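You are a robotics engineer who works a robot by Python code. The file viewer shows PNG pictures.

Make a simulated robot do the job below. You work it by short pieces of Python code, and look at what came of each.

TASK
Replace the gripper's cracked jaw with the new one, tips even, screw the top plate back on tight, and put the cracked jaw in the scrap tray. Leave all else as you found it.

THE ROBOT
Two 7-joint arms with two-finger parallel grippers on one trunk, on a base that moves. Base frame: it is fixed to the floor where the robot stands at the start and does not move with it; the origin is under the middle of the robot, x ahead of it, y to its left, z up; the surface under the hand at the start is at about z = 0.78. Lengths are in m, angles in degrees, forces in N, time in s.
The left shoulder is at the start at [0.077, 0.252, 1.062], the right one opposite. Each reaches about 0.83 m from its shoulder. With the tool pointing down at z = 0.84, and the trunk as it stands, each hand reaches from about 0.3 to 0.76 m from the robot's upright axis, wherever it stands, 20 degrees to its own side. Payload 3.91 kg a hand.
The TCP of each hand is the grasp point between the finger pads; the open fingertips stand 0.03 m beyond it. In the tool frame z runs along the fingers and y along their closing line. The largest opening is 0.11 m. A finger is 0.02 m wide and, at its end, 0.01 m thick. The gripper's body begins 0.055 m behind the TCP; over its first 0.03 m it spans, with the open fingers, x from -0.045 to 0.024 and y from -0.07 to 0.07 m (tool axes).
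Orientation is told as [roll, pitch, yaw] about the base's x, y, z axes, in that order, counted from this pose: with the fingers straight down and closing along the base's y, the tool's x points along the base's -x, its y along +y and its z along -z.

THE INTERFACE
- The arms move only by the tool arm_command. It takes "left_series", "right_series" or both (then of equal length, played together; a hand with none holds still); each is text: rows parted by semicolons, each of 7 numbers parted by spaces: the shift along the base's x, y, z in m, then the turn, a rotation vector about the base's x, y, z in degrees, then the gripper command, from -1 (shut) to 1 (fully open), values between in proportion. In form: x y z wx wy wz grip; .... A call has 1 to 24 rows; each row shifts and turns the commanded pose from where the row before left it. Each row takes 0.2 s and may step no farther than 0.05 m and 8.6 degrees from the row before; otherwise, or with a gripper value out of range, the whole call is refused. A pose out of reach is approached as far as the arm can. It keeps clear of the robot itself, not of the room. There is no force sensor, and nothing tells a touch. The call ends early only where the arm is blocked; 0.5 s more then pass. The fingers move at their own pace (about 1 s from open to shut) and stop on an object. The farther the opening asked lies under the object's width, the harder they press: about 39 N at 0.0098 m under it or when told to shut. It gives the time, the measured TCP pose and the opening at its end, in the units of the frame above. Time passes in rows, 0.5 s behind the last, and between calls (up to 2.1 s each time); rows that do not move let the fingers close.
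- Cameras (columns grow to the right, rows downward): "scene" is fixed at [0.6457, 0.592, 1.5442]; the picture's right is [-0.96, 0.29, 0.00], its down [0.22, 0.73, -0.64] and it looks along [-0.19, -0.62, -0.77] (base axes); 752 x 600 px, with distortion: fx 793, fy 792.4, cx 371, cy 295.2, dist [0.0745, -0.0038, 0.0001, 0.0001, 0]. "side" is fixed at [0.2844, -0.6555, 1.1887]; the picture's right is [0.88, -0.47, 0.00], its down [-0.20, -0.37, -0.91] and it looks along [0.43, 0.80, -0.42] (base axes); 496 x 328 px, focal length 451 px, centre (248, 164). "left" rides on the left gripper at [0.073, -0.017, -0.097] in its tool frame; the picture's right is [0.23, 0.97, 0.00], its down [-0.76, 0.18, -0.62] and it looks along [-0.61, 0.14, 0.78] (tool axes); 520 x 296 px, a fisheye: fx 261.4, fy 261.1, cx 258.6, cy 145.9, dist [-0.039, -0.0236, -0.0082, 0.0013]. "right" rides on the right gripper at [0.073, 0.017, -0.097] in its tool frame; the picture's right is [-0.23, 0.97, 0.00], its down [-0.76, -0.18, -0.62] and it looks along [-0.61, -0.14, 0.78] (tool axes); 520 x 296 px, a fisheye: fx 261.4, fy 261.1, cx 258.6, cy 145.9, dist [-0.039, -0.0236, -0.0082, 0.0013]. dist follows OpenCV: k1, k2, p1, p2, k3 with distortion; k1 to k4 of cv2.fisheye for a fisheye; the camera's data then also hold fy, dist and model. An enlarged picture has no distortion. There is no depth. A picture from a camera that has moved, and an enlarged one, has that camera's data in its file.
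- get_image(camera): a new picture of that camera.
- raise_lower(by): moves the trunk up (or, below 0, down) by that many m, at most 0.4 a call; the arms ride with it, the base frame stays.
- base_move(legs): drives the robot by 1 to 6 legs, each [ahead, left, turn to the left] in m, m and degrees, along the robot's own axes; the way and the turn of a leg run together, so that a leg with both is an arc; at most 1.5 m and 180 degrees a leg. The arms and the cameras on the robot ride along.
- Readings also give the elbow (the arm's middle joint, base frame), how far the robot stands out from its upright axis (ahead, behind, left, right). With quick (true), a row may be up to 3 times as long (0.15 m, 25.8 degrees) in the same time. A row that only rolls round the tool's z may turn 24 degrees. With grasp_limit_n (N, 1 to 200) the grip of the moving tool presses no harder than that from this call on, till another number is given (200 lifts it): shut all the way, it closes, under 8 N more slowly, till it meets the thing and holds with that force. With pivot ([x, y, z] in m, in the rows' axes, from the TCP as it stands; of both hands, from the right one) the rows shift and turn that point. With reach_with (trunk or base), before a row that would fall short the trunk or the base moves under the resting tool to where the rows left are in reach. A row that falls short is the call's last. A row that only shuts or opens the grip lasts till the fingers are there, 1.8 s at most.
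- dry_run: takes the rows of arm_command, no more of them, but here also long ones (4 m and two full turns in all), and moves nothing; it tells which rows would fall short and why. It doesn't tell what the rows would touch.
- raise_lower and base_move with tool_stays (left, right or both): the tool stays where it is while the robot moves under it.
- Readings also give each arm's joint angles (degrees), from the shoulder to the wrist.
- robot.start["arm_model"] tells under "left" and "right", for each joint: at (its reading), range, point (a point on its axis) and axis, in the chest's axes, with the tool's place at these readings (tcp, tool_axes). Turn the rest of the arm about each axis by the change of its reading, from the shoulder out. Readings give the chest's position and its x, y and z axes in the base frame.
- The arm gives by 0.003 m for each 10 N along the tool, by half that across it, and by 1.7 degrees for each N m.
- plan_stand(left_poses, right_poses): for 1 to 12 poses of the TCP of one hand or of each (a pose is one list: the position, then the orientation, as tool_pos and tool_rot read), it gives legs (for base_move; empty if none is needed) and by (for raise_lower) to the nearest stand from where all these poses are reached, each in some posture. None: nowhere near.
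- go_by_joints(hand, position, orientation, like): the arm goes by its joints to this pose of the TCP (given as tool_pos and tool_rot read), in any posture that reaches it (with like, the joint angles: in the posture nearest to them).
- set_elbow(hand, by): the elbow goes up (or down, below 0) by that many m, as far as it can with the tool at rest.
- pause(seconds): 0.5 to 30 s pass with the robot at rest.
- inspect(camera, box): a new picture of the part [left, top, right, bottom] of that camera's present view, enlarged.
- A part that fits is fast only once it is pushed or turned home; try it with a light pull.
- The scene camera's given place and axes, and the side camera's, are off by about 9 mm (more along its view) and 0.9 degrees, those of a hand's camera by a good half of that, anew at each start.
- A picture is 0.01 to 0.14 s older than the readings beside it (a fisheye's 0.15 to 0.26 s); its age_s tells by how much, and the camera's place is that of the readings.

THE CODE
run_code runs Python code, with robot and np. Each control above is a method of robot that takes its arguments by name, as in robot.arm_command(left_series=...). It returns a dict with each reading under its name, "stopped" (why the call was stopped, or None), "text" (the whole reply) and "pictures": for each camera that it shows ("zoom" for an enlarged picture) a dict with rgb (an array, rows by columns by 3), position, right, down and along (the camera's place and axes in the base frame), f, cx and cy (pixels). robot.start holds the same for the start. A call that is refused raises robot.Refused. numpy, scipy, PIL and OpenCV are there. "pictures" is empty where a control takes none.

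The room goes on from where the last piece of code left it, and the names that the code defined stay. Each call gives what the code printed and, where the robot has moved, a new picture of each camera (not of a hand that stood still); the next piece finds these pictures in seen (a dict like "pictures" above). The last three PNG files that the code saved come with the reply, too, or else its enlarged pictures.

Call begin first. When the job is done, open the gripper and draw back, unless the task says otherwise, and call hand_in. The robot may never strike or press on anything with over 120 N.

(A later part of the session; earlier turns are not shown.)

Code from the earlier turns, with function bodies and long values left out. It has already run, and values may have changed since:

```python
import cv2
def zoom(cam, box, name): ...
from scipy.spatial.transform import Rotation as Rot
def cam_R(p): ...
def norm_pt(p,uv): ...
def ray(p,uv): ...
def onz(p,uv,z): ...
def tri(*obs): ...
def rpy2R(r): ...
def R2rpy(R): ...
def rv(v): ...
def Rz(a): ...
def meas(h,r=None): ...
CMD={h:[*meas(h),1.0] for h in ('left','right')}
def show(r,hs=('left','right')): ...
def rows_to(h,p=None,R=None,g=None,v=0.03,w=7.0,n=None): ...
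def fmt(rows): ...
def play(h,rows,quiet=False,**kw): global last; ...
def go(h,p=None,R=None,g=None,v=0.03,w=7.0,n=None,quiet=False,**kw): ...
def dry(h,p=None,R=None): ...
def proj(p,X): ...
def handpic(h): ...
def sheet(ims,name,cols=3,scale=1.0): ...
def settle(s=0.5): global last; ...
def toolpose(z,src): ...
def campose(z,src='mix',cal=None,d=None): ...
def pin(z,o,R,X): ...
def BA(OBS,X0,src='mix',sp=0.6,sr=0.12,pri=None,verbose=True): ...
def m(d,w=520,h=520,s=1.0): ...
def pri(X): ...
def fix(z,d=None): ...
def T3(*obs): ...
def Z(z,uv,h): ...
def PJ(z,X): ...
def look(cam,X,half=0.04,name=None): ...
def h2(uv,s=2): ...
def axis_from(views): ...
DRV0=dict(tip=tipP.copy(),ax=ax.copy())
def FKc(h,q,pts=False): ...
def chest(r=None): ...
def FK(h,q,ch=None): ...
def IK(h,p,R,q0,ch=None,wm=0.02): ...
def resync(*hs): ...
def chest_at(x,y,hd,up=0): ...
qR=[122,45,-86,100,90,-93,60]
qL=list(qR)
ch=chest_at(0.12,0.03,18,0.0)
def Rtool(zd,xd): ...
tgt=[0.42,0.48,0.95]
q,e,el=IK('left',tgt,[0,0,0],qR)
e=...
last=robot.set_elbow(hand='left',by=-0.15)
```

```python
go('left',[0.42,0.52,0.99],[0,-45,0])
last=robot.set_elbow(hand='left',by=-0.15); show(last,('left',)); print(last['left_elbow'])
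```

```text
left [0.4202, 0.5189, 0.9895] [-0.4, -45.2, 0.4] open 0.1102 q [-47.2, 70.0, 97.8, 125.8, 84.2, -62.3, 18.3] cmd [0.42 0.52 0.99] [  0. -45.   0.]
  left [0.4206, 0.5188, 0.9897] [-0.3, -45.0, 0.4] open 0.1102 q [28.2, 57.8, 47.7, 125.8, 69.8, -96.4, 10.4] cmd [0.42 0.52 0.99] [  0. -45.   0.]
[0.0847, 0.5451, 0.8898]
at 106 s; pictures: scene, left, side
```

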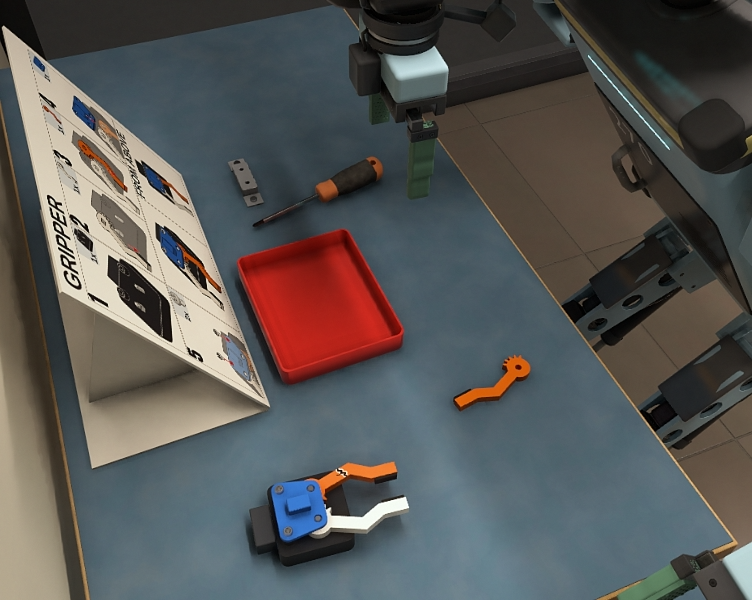

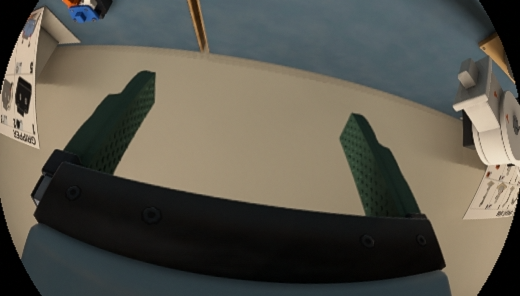

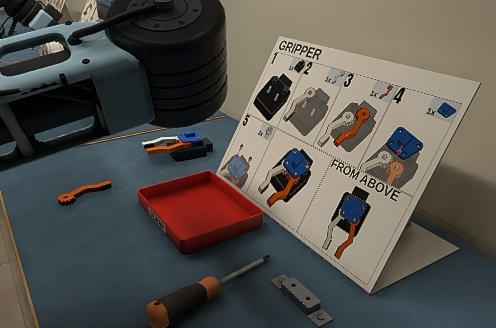

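```python
go('left',[0.55,0.42,1.03],[0,-45,0]); print(last['left_elbow'])
go('left',[0.62,0.30,1.03],[0,-40,0]); print(last['left_elbow'])
go('left',[0.53,0.28,0.98],[0,0,0]); print(last['left_elbow'])
```

```text
left [0.5502, 0.4196, 1.0303] [0.0, -45.0, 0.1] open 0.1102 q [79.9, 65.0, -16.4, 115.7, 61.6, -89.4, 30.2] cmd [0.55 0.42 1.03] [  0. -45.   0.]
[0.2051, 0.5518, 0.9767]
  left [0.6204, 0.2996, 1.0313] [0.3, -40.0, 0.0] open 0.1102 q [98.6, 41.3, -33.9, 104.7, 48.6, -101.8, 35.8] cmd [0.62 0.3  1.03] [  0. -40.   0.]
[0.3265, 0.458, 0.9757]
  left [0.5307, 0.2795, 0.9812] [0.0, 0.1, 0.0] open 0.1102 q [114.8, 45.7, -59.4, 97.3, 87.7, -115.7, 49.8] cmd [0.53 0.28 0.98] [0. 0. 0.]
[0.3243, 0.4742, 1.042]
at 110 s; pictures: scene, left, side
```

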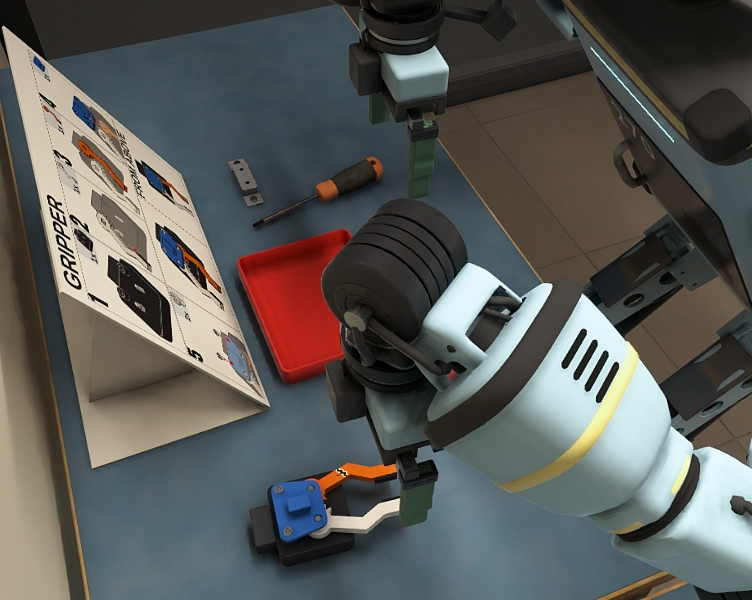

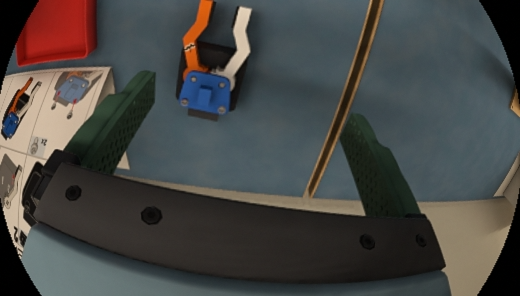

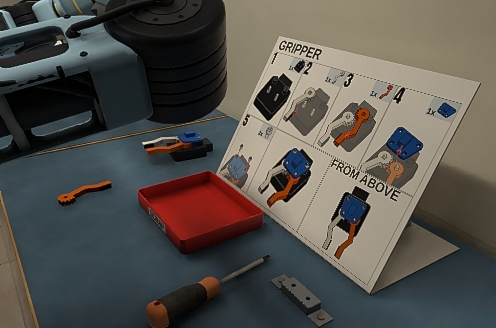

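```python
last=robot.set_elbow(hand='left',by=0.06); show(last,('left',))
go('right',[0.51,-0.35,1.0],[0,0,0]); print(last['right_elbow'])
go('left',[0.42,0.15,0.96],[0,0,0]); print(last['left_elbow'])
def base_to(x,y,hd):
    global last
    x0,y0,h0=last['robot x, y, heading']
    d=Rz(-h0)@[x-x0,y-y0,0]
    last=robot.base_move(legs=[[float(d[0]),float(d[1]),0.0],[0.0,0.0,float(hd-h0)]])
    print('base',last['robot x, y, heading'],last['stopped'],last['stands out']); settle(); resync(); show(last)
base_to(0.11,-0.07,-6)
```

```text
left [0.5306, 0.2795, 0.9814] [0.0, 0.0, 0.0] open 0.1102 q [130.2, 49.6, -83.3, 97.6, 97.2, -102.1, 49.1] cmd [0.53 0.28 0.98] [0. 0. 0.]
  right [0.51, -0.3495, 1.0011] [0.1, 0.0, 0.0] open 0.1101 q [133.3, 59.0, -81.9, 98.6, 98.5, -106.3, 41.3] cmd [ 0.51 -0.35  1.  ] [0. 0. 0.]
[0.2711, -0.5235, 1.0989]
  left [0.4205, 0.1504, 0.9603] [0.1, 0.0, 0.0] open 0.1102 q [129.6, 40.5, -82.3, 120.8, 101.4, -97.9, 81.6] cmd [0.42 0.15 0.96] [0. 0. 0.]
[0.3461, 0.4458, 1.1022]
base [0.1107, -0.0691, -6.0] None [0.562, 0.311, 0.512, 0.593]
  left [0.5444, 0.0336, 0.9598] [0.1, 0.1, -6.0] open 0.1102 q [129.6, 40.5, -82.2, 120.8, 101.5, -97.9, 81.5] cmd [0.5444 0.0336 0.9598] [ 0.1  0.1 -6. ]
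  right [0.5787, -0.4725, 1.0009] [0.0, 0.1, -6.3] open 0.1101 q [132.7, 59.1, -82.2, 99.0, 98.2, -105.7, 41.4] cmd [ 0.5787 -0.4725  1.0009] [ 0.   0.1 -6.3]
at 119 s; pictures: scene, right, left, side
```

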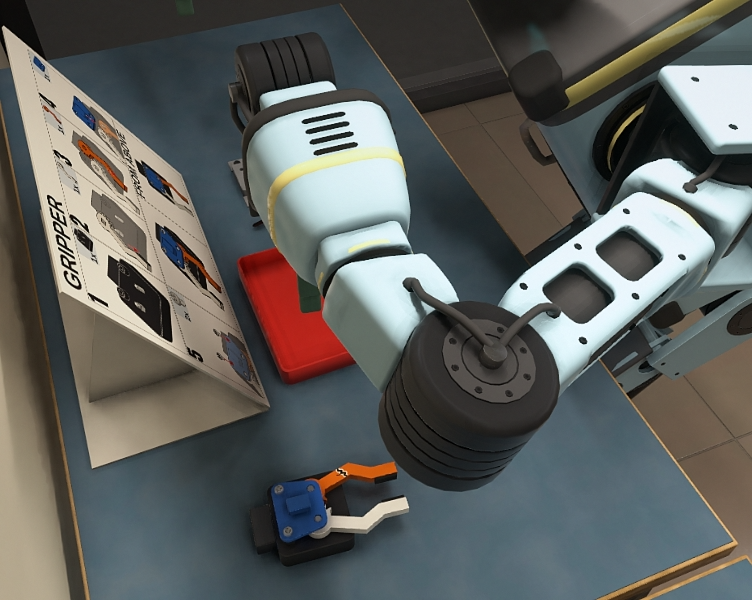

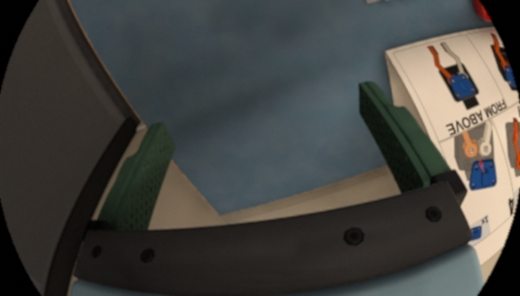

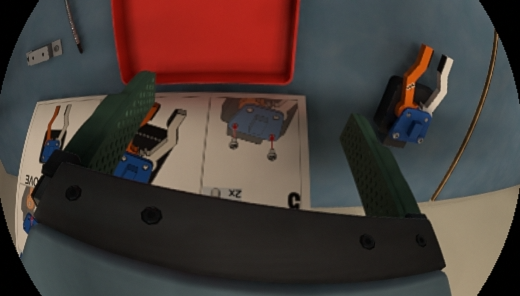

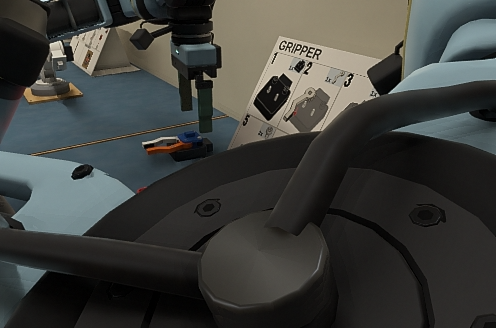

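```python
def G(w): return float(np.clip(2*w/0.11-1,-1,1))
ax=DRV0['ax']; zd=np.array([0,0,-1.]); zd=zd-ax*(zd@ax); zd/=np.linalg.norm(zd)
Rg=Rtool(zd,-ax); print(R2rpy(Rg))
Pg=DRV0['tip']+ax*0.117-zd*0.020; print(Pg)
dry('right',[0.47,-0.42,0.90],[0,-25,90])
go('right',[0.47,-0.42,0.90],[0,-25,90]); print(last['right_elbow'])
go('left',[0.46,-0.10,0.95],[0,0,-6],g=G(0.065),quiet=True)
go('left',[0.455,-0.16,0.94],[0,0,-90],w=8,quiet=True)
go('left',Pg+[0,0,0.07],Rg,w=8); print(last['left_elbow']); settle()
zl=look('left',Pg+[0,0,-0.02],0.07); zr=look('right',Pg+[0,0,0.0],0.07); sheet([zl,zr],'a.png')
```

```text
[  -0.       -3.264  -164.6476]
[ 0.4532 -0.2186  0.8141]
every row is in reach
  right [0.472, -0.4195, 0.8988] [0.0, -25.0, 90.3] open 0.1101 q [109.9, 80.4, -75.1, 123.5, 110.1, -78.7, -55.0] cmd [ 0.47 -0.42  0.9 ] [  0. -25.  90.]
[0.2091, -0.6604, 1.0558]
  left [0.4512, -0.2189, 0.8857] [-0.2, -3.1, -164.7] open 0.0649 q [119.4, -4.5, -85.4, 98.8, 90.6, -93.5, -55.2] cmd [ 0.4532 -0.2186  0.8841] [   0.    -3.3 -164.6]
[0.5344, 0.0839, 1.0477]
at 129 s; pictures: scene, right, left, side, a.png
```

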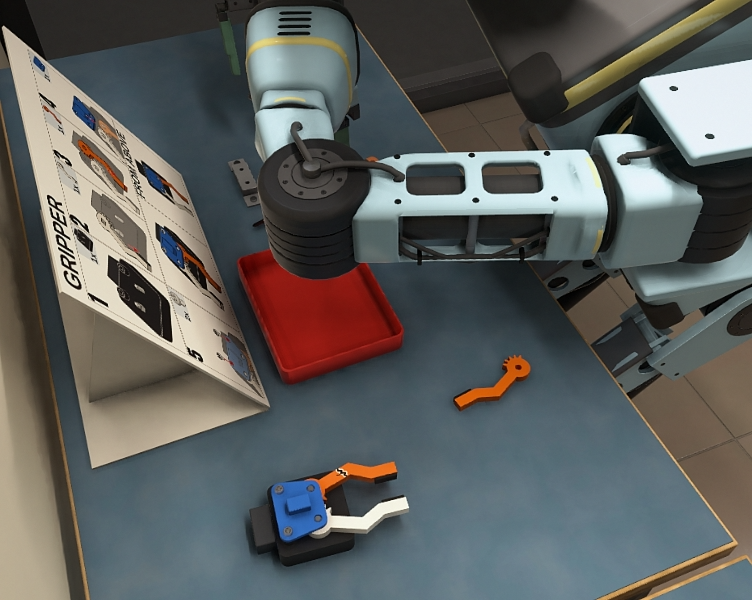

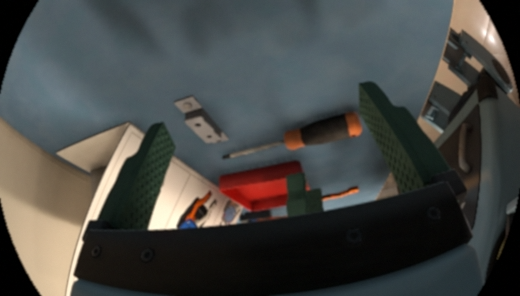

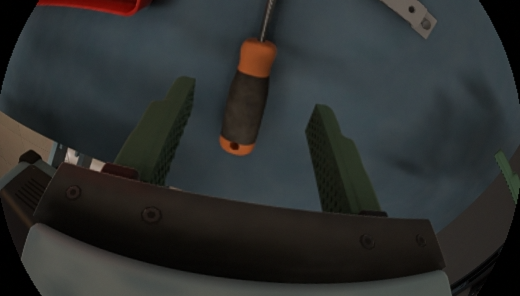

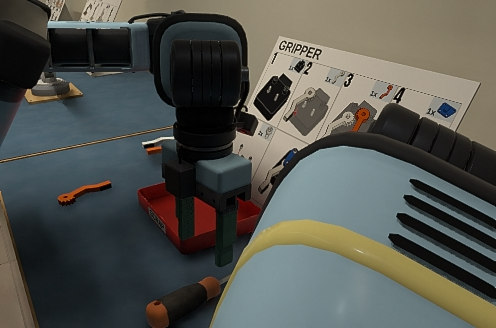

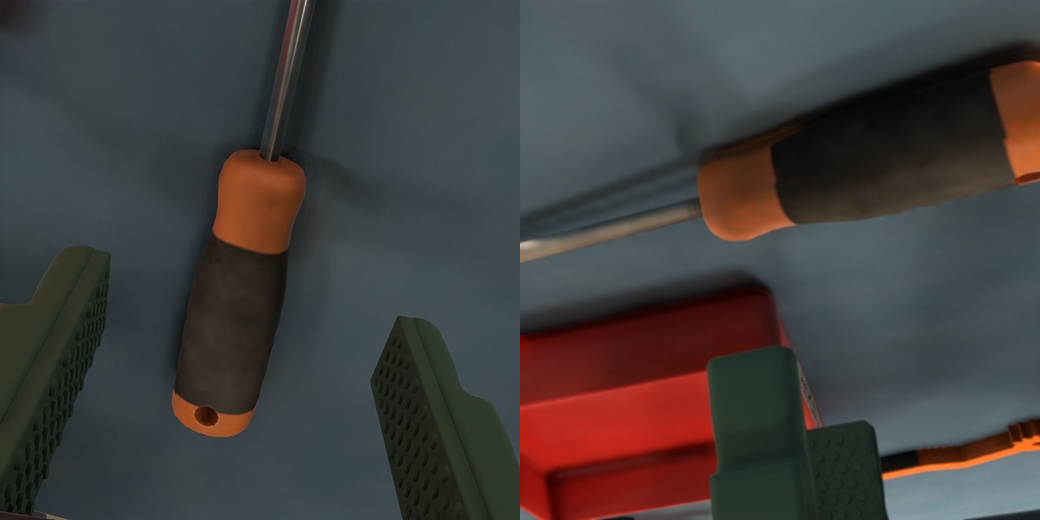

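```python
go('left',Pg+[0.001,0,0.004],Rg,v=0.012); settle(); show(last,('left',))
zl=look('left',Pg+[0,0,-0.02],0.05); zr=look('right',Pg+[0,0,-0.015],0.045); zd_=look('side',Pg+[0,0,-0.015],0.04); sheet([zl,zr,zd_],'a.png')
```

```text
left [0.4518, -0.2199, 0.8209] [-0.2, -3.2, -164.6] open 0.0649 q [113.5, -4.2, -91.3, 97.9, 84.0, -89.0, -56.3] cmd [ 0.4542 -0.2186  0.8181] [   0.    -3.3 -164.6]
  left [0.4516, -0.2199, 0.8212] [-0.2, -3.2, -164.6] open 0.0649 q [113.5, -4.2, -91.3, 98.0, 84.0, -89.0, -56.3] cmd [ 0.4542 -0.2186  0.8181] [   0.    -3.3 -164.6]
at 131 s; pictures: scene, left, side, a.png
```

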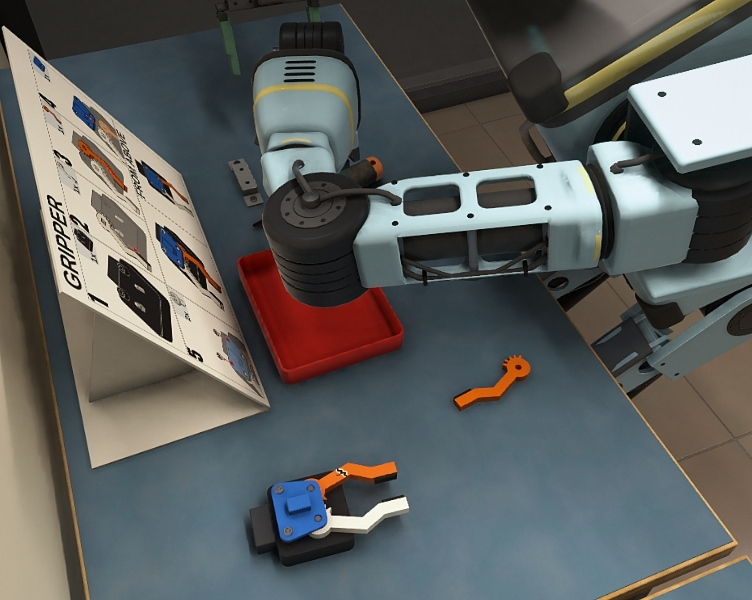

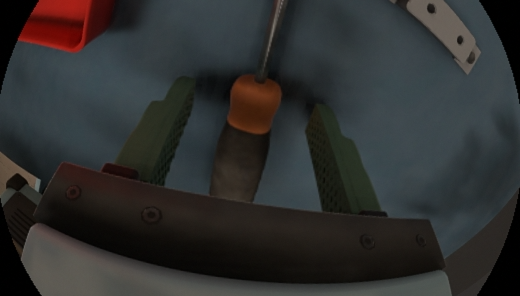

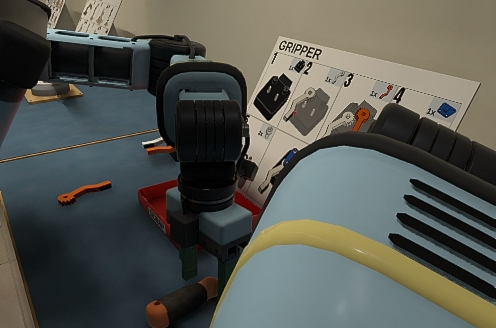

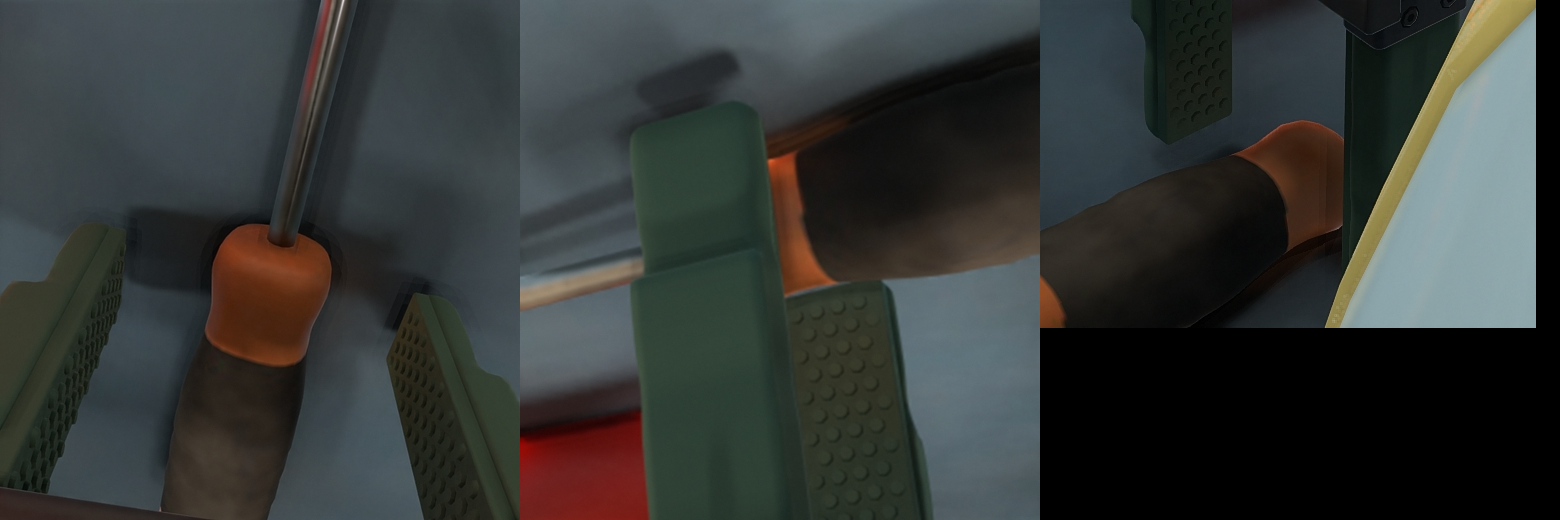

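```python
CMD['left'][0]=CMD['left'][0]+np.array([-0.002,-0.0008,0.0023])
go('left',Pg+[0,0,0.0],Rg,v=0.004); settle(); show(last,('left',))
go('left',g=-1,grasp_limit_n=15); settle(); show(last,('left',))
go('left',g=-1,grasp_limit_n=200,n=2); settle(); show(last,('left',))
PICK=dict(p=CMD['left'][0].copy(),R=CMD['left'][1].copy(),meas=meas('left'))
zl=look('left',Pg+[0,0,-0.02],0.05); zr=look('right',Pg+[0,0,-0.015],0.045)
go('left',Pg+[0,0,0.03],v=0.008); settle()
zl2=look('left',Pg+[0,0,0.01],0.05); zr2=look('right',Pg+[0,0,0.01],0.11); sheet([zl,zr,zl2,zr2],'a.png',cols=2)
```

```text
left [0.4534, -0.2181, 0.8137] [-0.2, -3.1, -164.6] open 0.0649 q [113.0, -4.0, -91.8, 97.8, 83.4, -88.6, -56.6] cmd [ 0.4532 -0.2186  0.8141] [   0.    -3.3 -164.6]
  left [0.4533, -0.218, 0.8137] [-0.2, -3.2, -164.6] open 0.0649 q [113.0, -4.0, -91.8, 97.8, 83.4, -88.6, -56.6] cmd [ 0.4532 -0.2186  0.8141] [   0.    -3.3 -164.6]
  left [0.4534, -0.218, 0.8138] [-0.2, -3.2, -164.6] open 0.0268 q [113.0, -4.0, -91.8, 97.8, 83.4, -88.6, -56.6] cmd [ 0.4532 -0.2186  0.8141] [   0.    -3.3 -164.6]
  left [0.4534, -0.218, 0.8138] [-0.2, -3.2, -164.6] open 0.0267 q [113.0, -4.0, -91.8, 97.8, 83.4, -88.6, -56.6] cmd [ 0.4532 -0.2186  0.8141] [   0.    -3.3 -164.6]
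  left [0.4534, -0.218, 0.8138] [-0.2, -3.0, -164.6] open 0.0264 q [113.0, -4.0, -91.8, 97.8, 83.4, -88.6, -56.6] cmd [ 0.4532 -0.2186  0.8141] [   0.    -3.3 -164.6]
  left [0.4534, -0.218, 0.8138] [-0.2, -3.0, -164.6] open 0.0264 q [113.0, -4.0, -91.8, 97.8, 83.4, -88.6, -56.6] cmd [ 0.4532 -0.2186  0.8141] [   0.    -3.3 -164.6]
  left [0.4536, -0.2176, 0.8433] [-0.2, -3.2, -164.6] open 0.0264 q [115.2, -4.0, -88.8, 98.6, 86.0, -91.1, -56.0] cmd [ 0.4532 -0.2186  0.8441] [   0.    -3.3 -164.6]
at 138 s; pictures: scene, left, side, a.png
```

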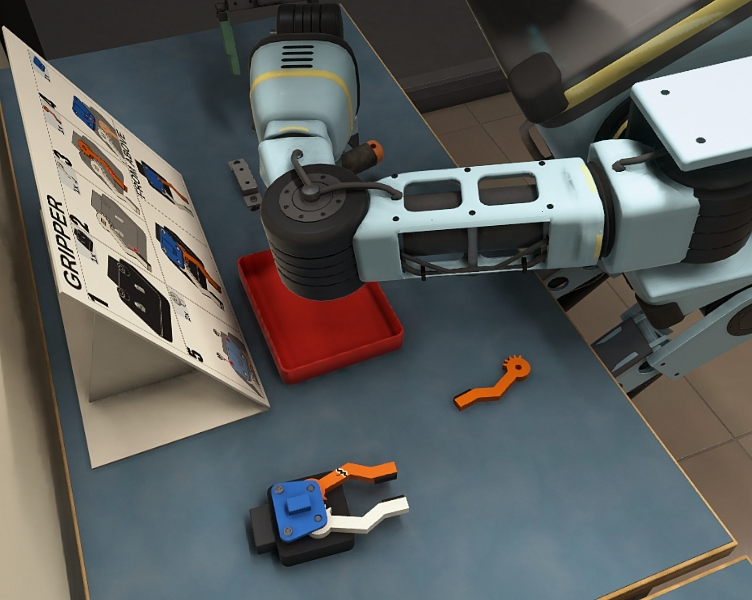

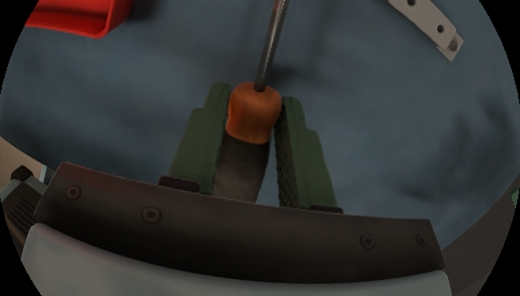

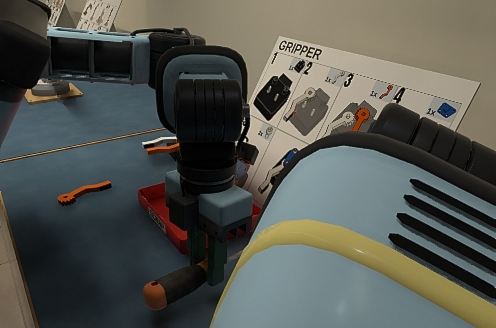

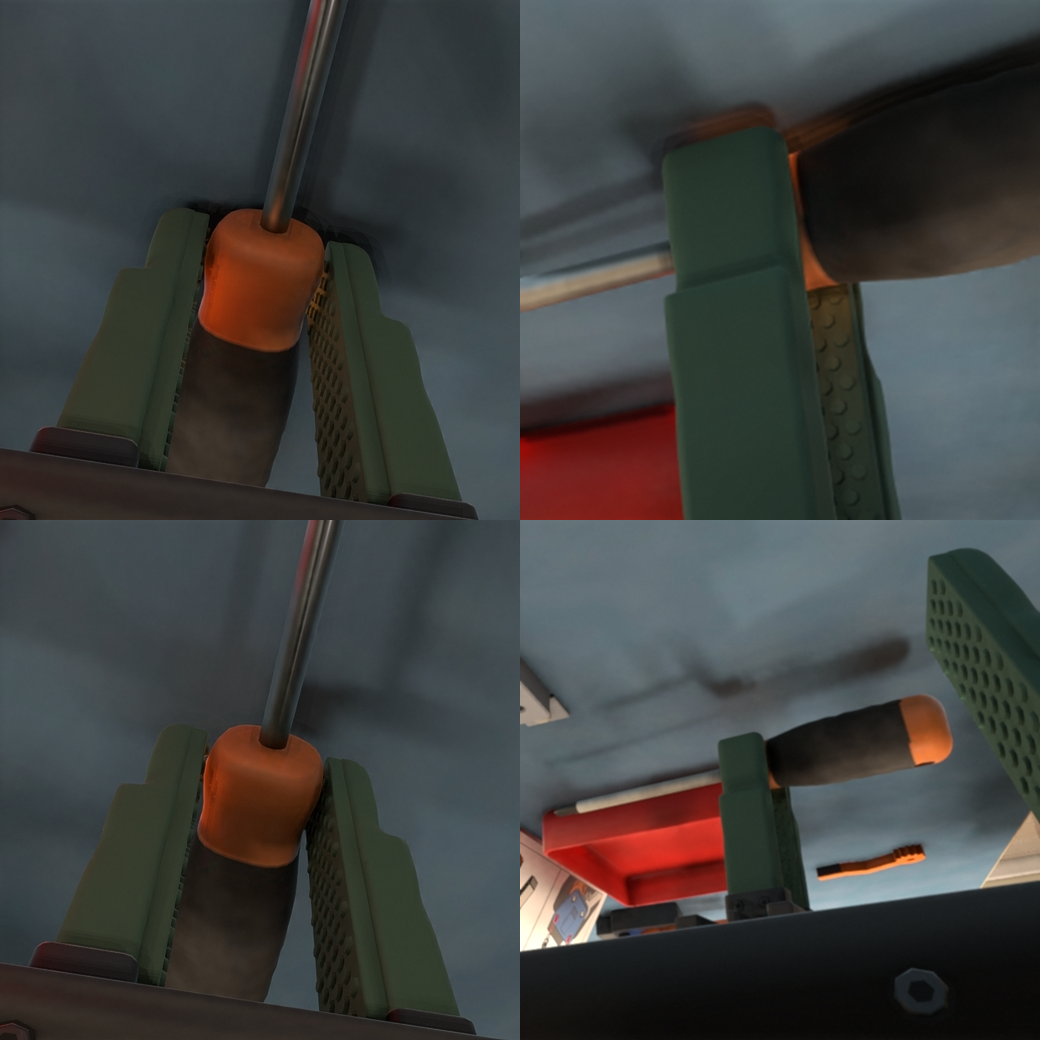

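```python
go('left',Pg+[0,0.0,0.10],v=0.02,quiet=True)
go('left',[0.47,-0.13,0.94],v=0.02)
go('right',[0.46,-0.43,1.0],[0,0,30]); print(last['right_elbow'])
base_to(0.12,0.03,18)
```

```text
left [0.4705, -0.1292, 0.9389] [-0.2, -3.2, -164.6] open 0.0264 q [121.8, 10.5, -78.4, 112.2, 96.9, -99.2, -56.0] cmd [ 0.47 -0.13  0.94] [   0.    -3.3 -164.6]
  right [0.4614, -0.4282, 1.001] [-0.2, -0.2, 29.9] open 0.1101 q [126.7, 69.3, -68.3, 126.3, 106.8, -109.4, 24.2] cmd [ 0.46 -0.43  1.  ] [ 0.  0. 30.]
[0.2685, -0.6416, 1.0796]
base [0.1194, 0.0311, 18.3] None [0.469, 0.312, 0.348, 0.625]
  left [0.4717, 0.1253, 0.9383] [-0.2, -3.2, -139.9] open 0.0264 q [122.7, 10.4, -77.6, 112.1, 97.7, -99.8, -55.7] cmd [0.4717 0.1253 0.9383] [  -0.2   -3.2 -139.9]
  right [0.5881, -0.1505, 1.0008] [-0.1, -0.1, 54.9] open 0.1101 q [126.7, 69.3, -68.3, 126.4, 106.8, -109.4, 24.0] cmd [ 0.5881 -0.1505  1.0008] [-0.1 -0.1 54.9]
at 146 s; pictures: scene, right, left, side
```

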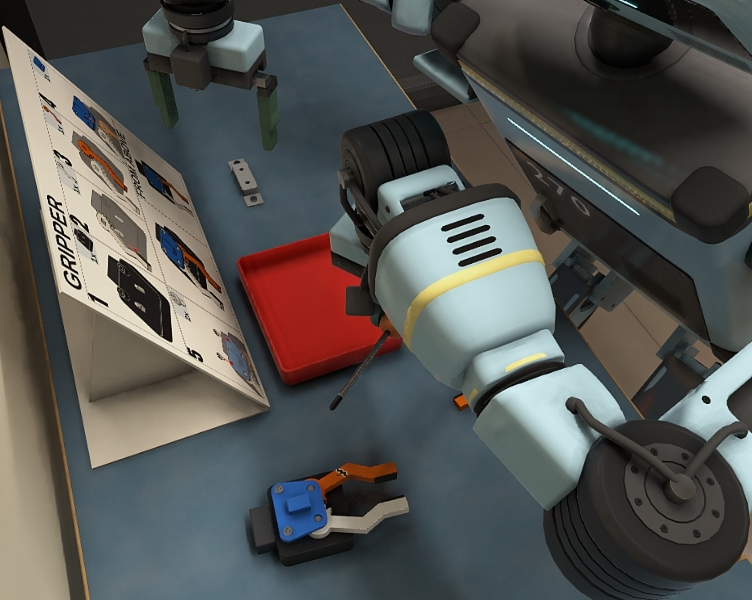

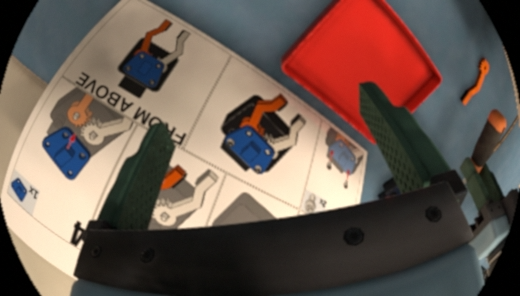

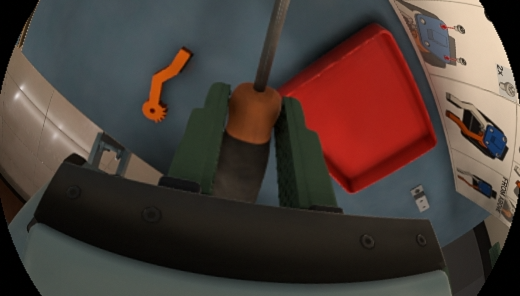

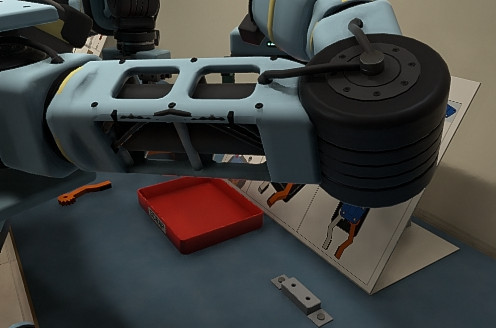

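```python
AZ=-72.
zdL=Rz(AZ)@[1,0,0]; RL=Rtool(zdL,[0,0,-1]); HP=np.array([0.52,0.14,0.96]); PL=HP-0.020*zdL
def simpath(h,wps,n=6):
    q=np.array(last[h+'_joint angles']); p0,R0_=CMD[h][0],CMD[h][1]
    for p,R in wps:
        R=rpy2R(R) if np.ndim(R)==1 else R; a=Rot.from_matrix(R@R0_.T).as_rotvec(degrees=True)
        for t in np.linspace(0,1,n+1)[1:]:
            q,e,el=IK(h,p0+(np.array(p)-p0)*t,rv(a*t)@R0_,q); print('   ',q,e,el)
        p0,R0_=np.array(p),R
simpath('left',[(PL,RL)])
dry('left',PL,RL)
for z in (1.005,1.10):
    for yaw in(18,-162): print(IK('right',[HP[0],HP[1],z],[0,0,yaw],[130,10,-85,100,100,-95,98 if yaw==18 else -82]))
```

```text
[126.  19. -82. 113. 106. -82. -56.] 0.0 [0.3912 0.4743 1.0808]
    [115.  26. -74. 114. 106. -76. -53.] 0.0 [0.3672 0.5057 1.0289]
    [103.  31. -64. 116. 106. -69. -50.] 0.0 [0.3371 0.523  0.9711]
    [ 88.  32. -53. 118. 104. -64. -47.] 0.0 [0.3021 0.5218 0.908 ]
    [ 73.  30. -41. 120. 101. -58. -44.] 0.0 [0.2639 0.4999 0.8459]
    [ 60.  25. -33. 123.  98. -51. -41.] 0.0 [0.2253 0.4668 0.7977]
every row is in reach
(array([141.,  18., -86., 107., 110., -94.,  90.]), 0.0, array([ 0.5882, -0.1594,  1.1644]))
(array([141.,  18., -86., 107., 109., -94., -90.]), 0.0, array([ 0.5889, -0.1591,  1.1623]))
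(array([ 149.,   16.,  -81.,   97.,  118., -102.,   86.]), 0.0, array([ 0.5677, -0.1548,  1.212 ]))
(array([ 149.,   16.,  -81.,   97.,  118., -102.,  -93.]), 0.0, array([ 0.5688, -0.1541,  1.2099]))
at 146 s; pictures: scene, side
```

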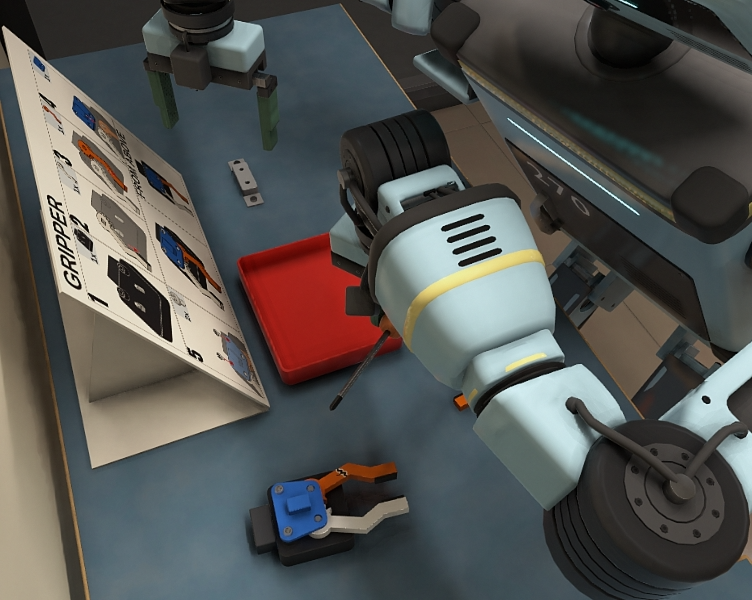

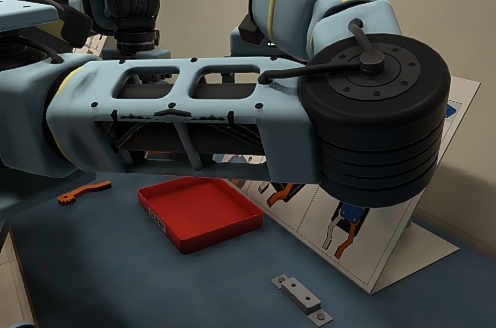

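```python
def staged(h,p,R,k=4,minel=0.92,**kw):
    R=rpy2R(R) if np.ndim(R)==1 else R
    p0,R0_=CMD[h][0].copy(),CMD[h][1].copy(); a=Rot.from_matrix(R@R0_.T).as_rotvec(degrees=True)
    for t in np.linspace(0,1,k+1)[1:]:
        go(h,p0+(np.array(p)-p0)*t,rv(a*t)@R0_,quiet=True,**kw); print('  ',last[h+'_joint angles'],last[h+'_elbow'])
        if last[h+'_elbow'][2]<minel: raise RuntimeError('elbow low')
    settle(); show(last,(h,))
staged('left',PL,RL,5,w=6)
```

```text
[114.6, 19.0, -70.5, 113.4, 100.4, -89.9, -53.2] [0.3929, 0.4737, 1.0229]
   [105.5, 26.3, -63.8, 115.2, 102.9, -78.8, -50.4] [0.3582, 0.5057, 0.9791]
   [95.3, 32.7, -58.3, 117.7, 105.7, -64.9, -48.6] [0.317, 0.5271, 0.9381]
   [83.4, 36.3, -52.5, 120.3, 107.7, -50.5, -46.7] [0.2726, 0.5347, 0.8956]
Traceback (most recent call last):
  File "code33", line 9, in <module>
    staged('left',PL,RL,5,w=6)
    ~~~~~~^^^^^^^^^^^^^^^^^^^^
  File "code33", line 7, in staged
    if last[h+'_elbow'][2]<minel: raise RuntimeError('elbow low')
                                  ^^^^^^^^^^^^^^^^^^^^^^^^^^^^^^^
RuntimeError: elbow low
at 151 s; pictures: scene, left, side
```

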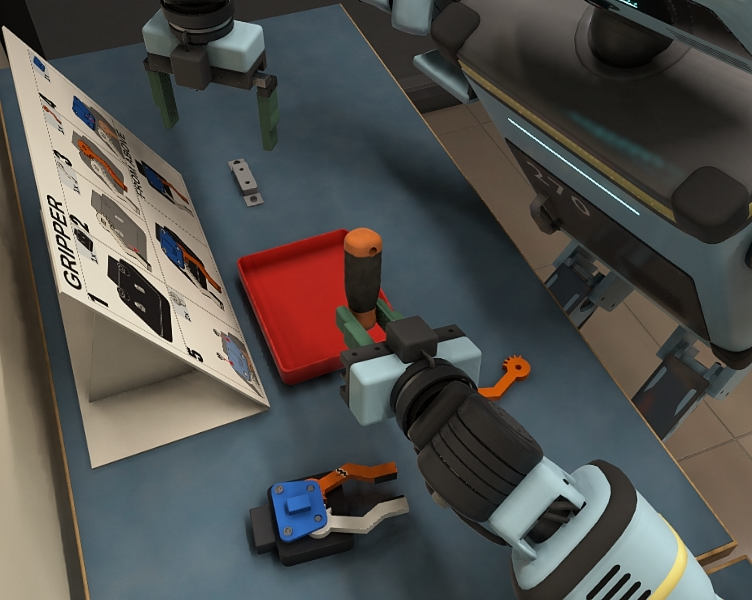

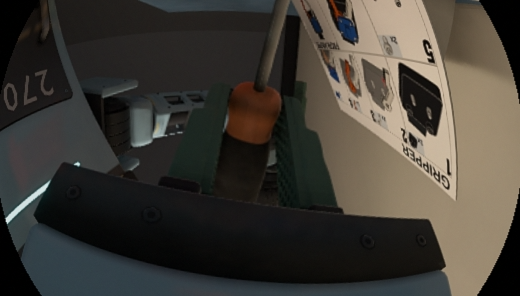

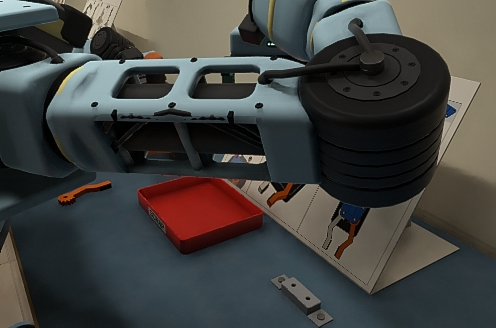

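```python
last=robot.set_elbow(hand='left',by=0.08); print(last['left_elbow'],last['left_joint angles'])
staged('left',PL,RL,2,w=6,minel=0.9)
go('right',[0.56,-0.06,1.11],[0,0,18],g=G(0.07))
go('right',[HP[0],HP[1],1.11],[0,0,18]); settle(); print(last['right_elbow'])
z1=look('scene',HP,0.125); z2=look('side',HP,0.125); z3=look('right',HP+[0,0,0.03],0.08); z4=look('left',HP+[0,0,0.0],0.07)
sheet([z1,z2,z3,z4],'a.png',cols=2)
```

```text
[0.2827, 0.5707, 0.9772] [103.2, 43.6, -76.3, 120.3, 125.5, -34.5, -58.5]
   [95.3, 44.8, -72.0, 121.4, 129.2, -28.2, -60.7] [0.2614, 0.5679, 0.949]
   [88.5, 45.2, -68.4, 122.8, 133.3, -21.2, -63.5] [0.2498, 0.5647, 0.9238]
code33:8: UserWarning: Gimbal lock detected. Setting third angle to zero since it is not possible to uniquely determine all angles.
  settle(); show(last,(h,))
  left [0.5151, 0.1612, 0.9614] [-22.8, -89.8, -48.9] open 0.0264 q [88.5, 45.2, -68.5, 122.8, 133.2, -21.3, -63.4] cmd [0.5138 0.159  0.96  ] [-72. -90.   0.]
  right [0.5599, -0.0575, 1.1087] [-0.5, -0.1, 17.8] open 0.07 q [151.6, 49.4, -79.5, 114.8, 122.4, -110.4, 73.9] cmd [ 0.56 -0.06  1.11] [ 0.  0. 18.]
  right [0.5202, 0.1404, 1.1095] [-0.4, 0.2, 17.9] open 0.07 q [152.3, 15.8, -83.4, 95.1, 120.5, -101.5, 84.6] cmd [0.52 0.14 1.11] [ 0.  0. 18.]
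[0.5589, -0.1527, 1.2253]
at 159 s; pictures: scene, right, left, side, a.png
```

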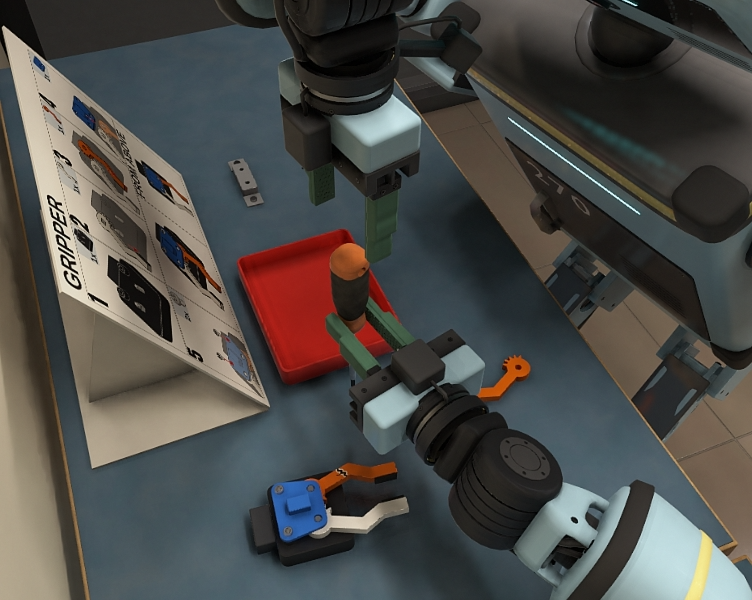

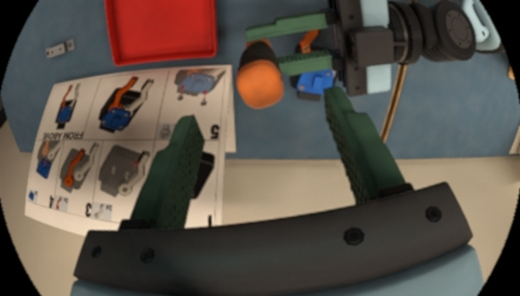

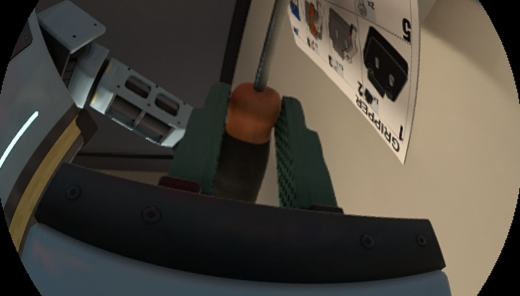

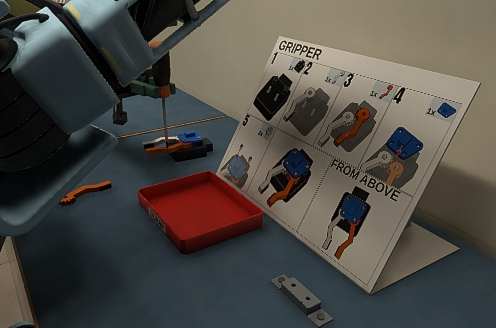

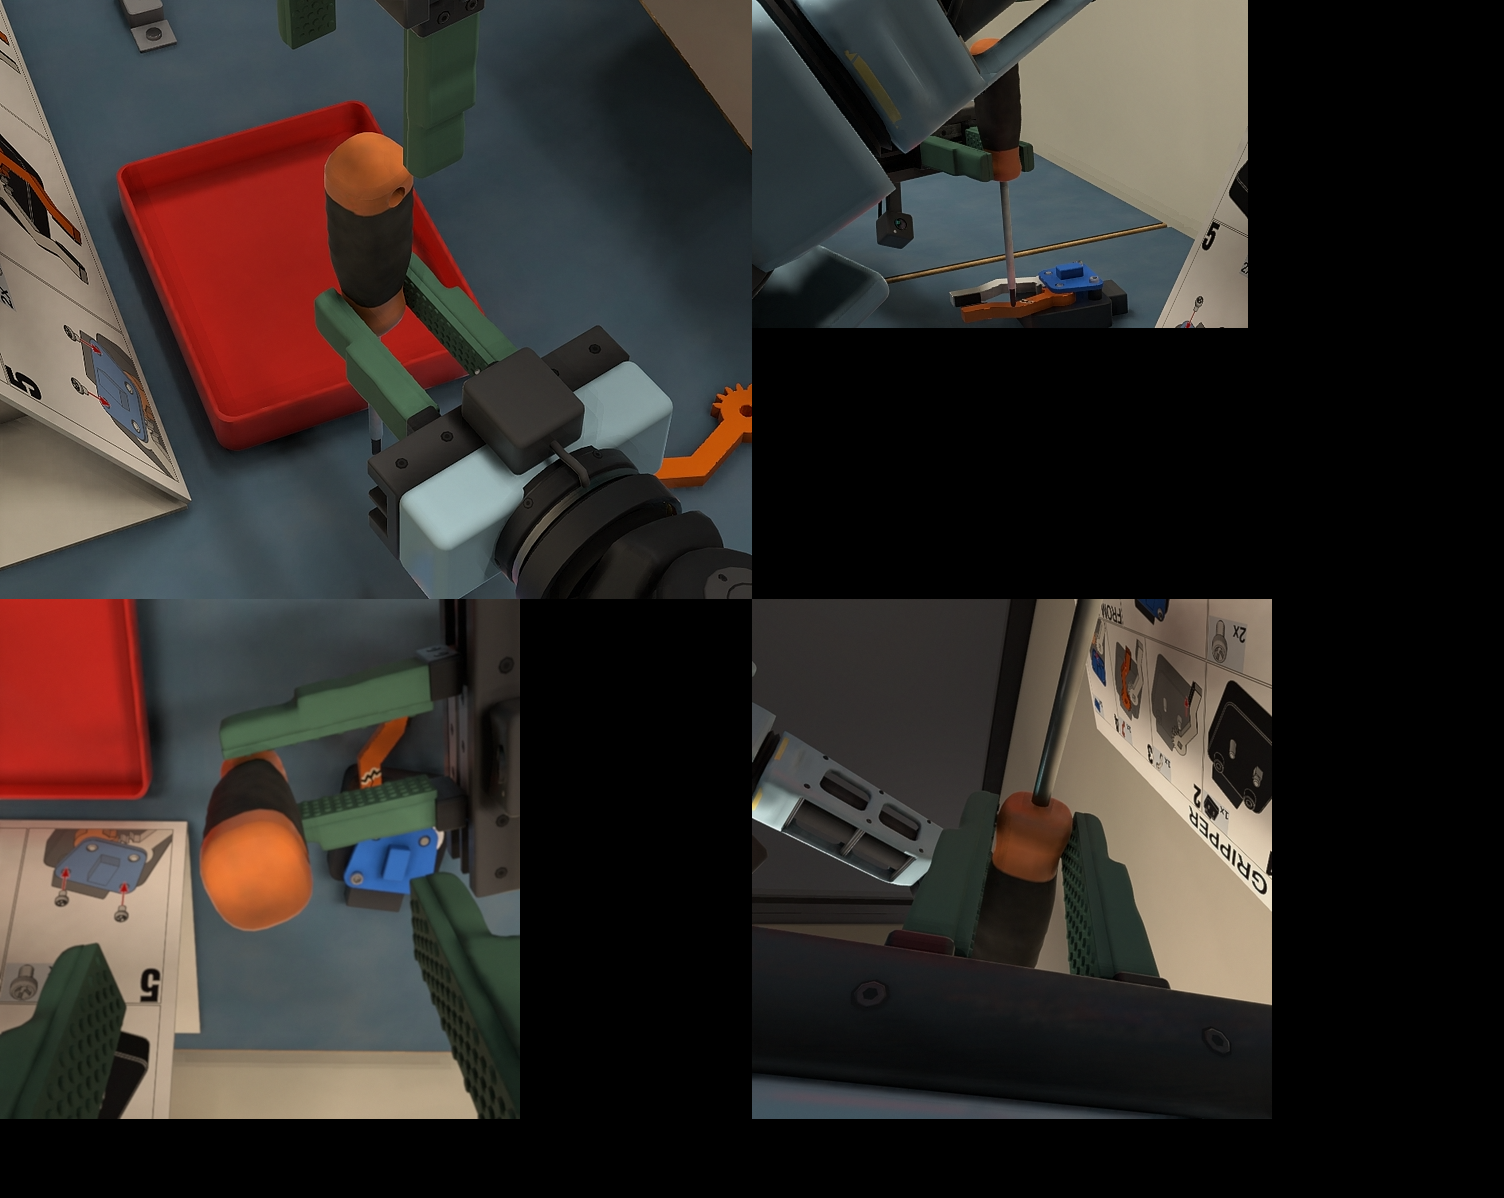

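```python
from scipy.ndimage import map_coordinates, gaussian_filter
import warnings; warnings.filterwarnings('ignore')
def shaft_line(z,A,B,rad=0.0031,search=0.006,draw=None):
    zf=fix(z); a,b=PJ(z,A),PJ(z,B); t=(b-a)/np.linalg.norm(b-a); n=np.array([-t[1],t[0]])
    im=z['rgb'].astype(float); im=np.log(im+12)
    g=[gaussian_filter(im[...,c],0.8) for c in range(3)]
    gn=np.sqrt(sum((np.gradient(x,axis=1)*n[0]+np.gradient(x,axis=0)*n[1])**2 for x in g)); gn=np.minimum(gn,np.percentile(gn,99.5))**0.7
    def rp(X):
        Y=(np.array(X)-zf['position'])@cam_R(zf); return z['f']/Y[2]
    ka,kb=rp(A),rp(B); w=np.linspace(0,1,60)
    def score(da,db,sc):
        c=a[None]+(b-a)[None]*w[:,None]+n[None]*(da*(1-w)+db*w)[:,None]; r=(ka*(1-w)+kb*w)*rad*sc
        e1=c+n*r[:,None]; e2=c-n*r[:,None]
        return np.sqrt(map_coordinates(gn,[e1[:,1],e1[:,0]],order=1).mean()*map_coordinates(gn,[e2[:,1],e2[:,0]],order=1).mean())
    best=max(((score(da,db,sc),da,db,sc) for da in np.arange(-search*ka,search*ka,1.0) for db in np.arange(-search*kb,search*kb,1.0) for sc in(0.95,1.0,1.07)))
    from scipy.optimize import minimize
    x=minimize(lambda x:-score(x[0],x[1],x[2]/20),[best[1],best[2],best[3]*20],method='Nelder-Mead',options=dict(initial_simplex=np.array([best[1],best[2],best[3]*20])+np.vstack([np.zeros(3),np.eye(3)*0.5]))).x
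    a2,b2=a+n*x[0],b+n*x[1]
    if draw is not None:
        for s in(-1,1): cv2.line(draw,tuple(np.round(a2+s*n*ka*rad*x[2]/20).astype(int)),tuple(np.round(b2+s*n*kb*rad*x[2]/20).astype(int)),(0,255,0),1)
    return a2,b2,x[2]/20*rad
def planes_axis(lines):
    N=[];c=[]
    for z,a,b in lines:
        o,d1=ray(fix(z),a);_,d2=ray(fix(z),b); n=np.cross(d1,d2); n/=np.linalg.norm(n); N.append(n);c.append(n@o)
    N=np.array(N);c=np.array(c)
    def at(zz): return np.r_[np.linalg.lstsq(N[:,:2],c-N[:,2]*zz,rcond=None)[0],zz]
    return at,N
zs_=look('side',HP+[0,0,-0.06],0.065); zl_=look('left',HP+[0,0,-0.04],0.04); zc_=look('scene',HP+[0,0,-0.10],0.04)
L=[];ims=[]
for z,za,zb in[(zs_,-0.025,-0.10),(z4,-0.022,-0.06)]:
    im=z['rgb'].copy(); a,b,r_=shaft_line(z,HP+[0,0,za],HP+[0,0,zb],draw=im); print(a,b,r_); L.append((z,a,b)); ims.append(im)
at,N=planes_axis(L); print(N); print(at(0.843),at(0.96),at(1.05))
ims.append(zc_['rgb'].copy()); ims.append(z3['rgb'].copy())
for z,im in((zc_,ims[2]),(z3,ims[3])):
    for zz in np.arange(0.843,1.06,0.01): cv2.circle(im,tuple(np.round(PJ(z,at(zz))).astype(int)),2,(0,255,0),-1)
sheet(ims,'a.png',cols=2)
```

```text
[245.221   77.1724] [259.1322 259.0446] 0.0031678372674426056
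[294.2755 177.0878] [328.1116  40.0003] 0.0030784037455684025
[[-0.9581  0.2864  0.0091]
 [ 0.91    0.4144 -0.0126]]
[0.5206 0.1399 0.843 ] [0.5219 0.1406 0.96  ] [0.5229 0.1411 1.05  ]
at 159 s; pictures: a.png
```

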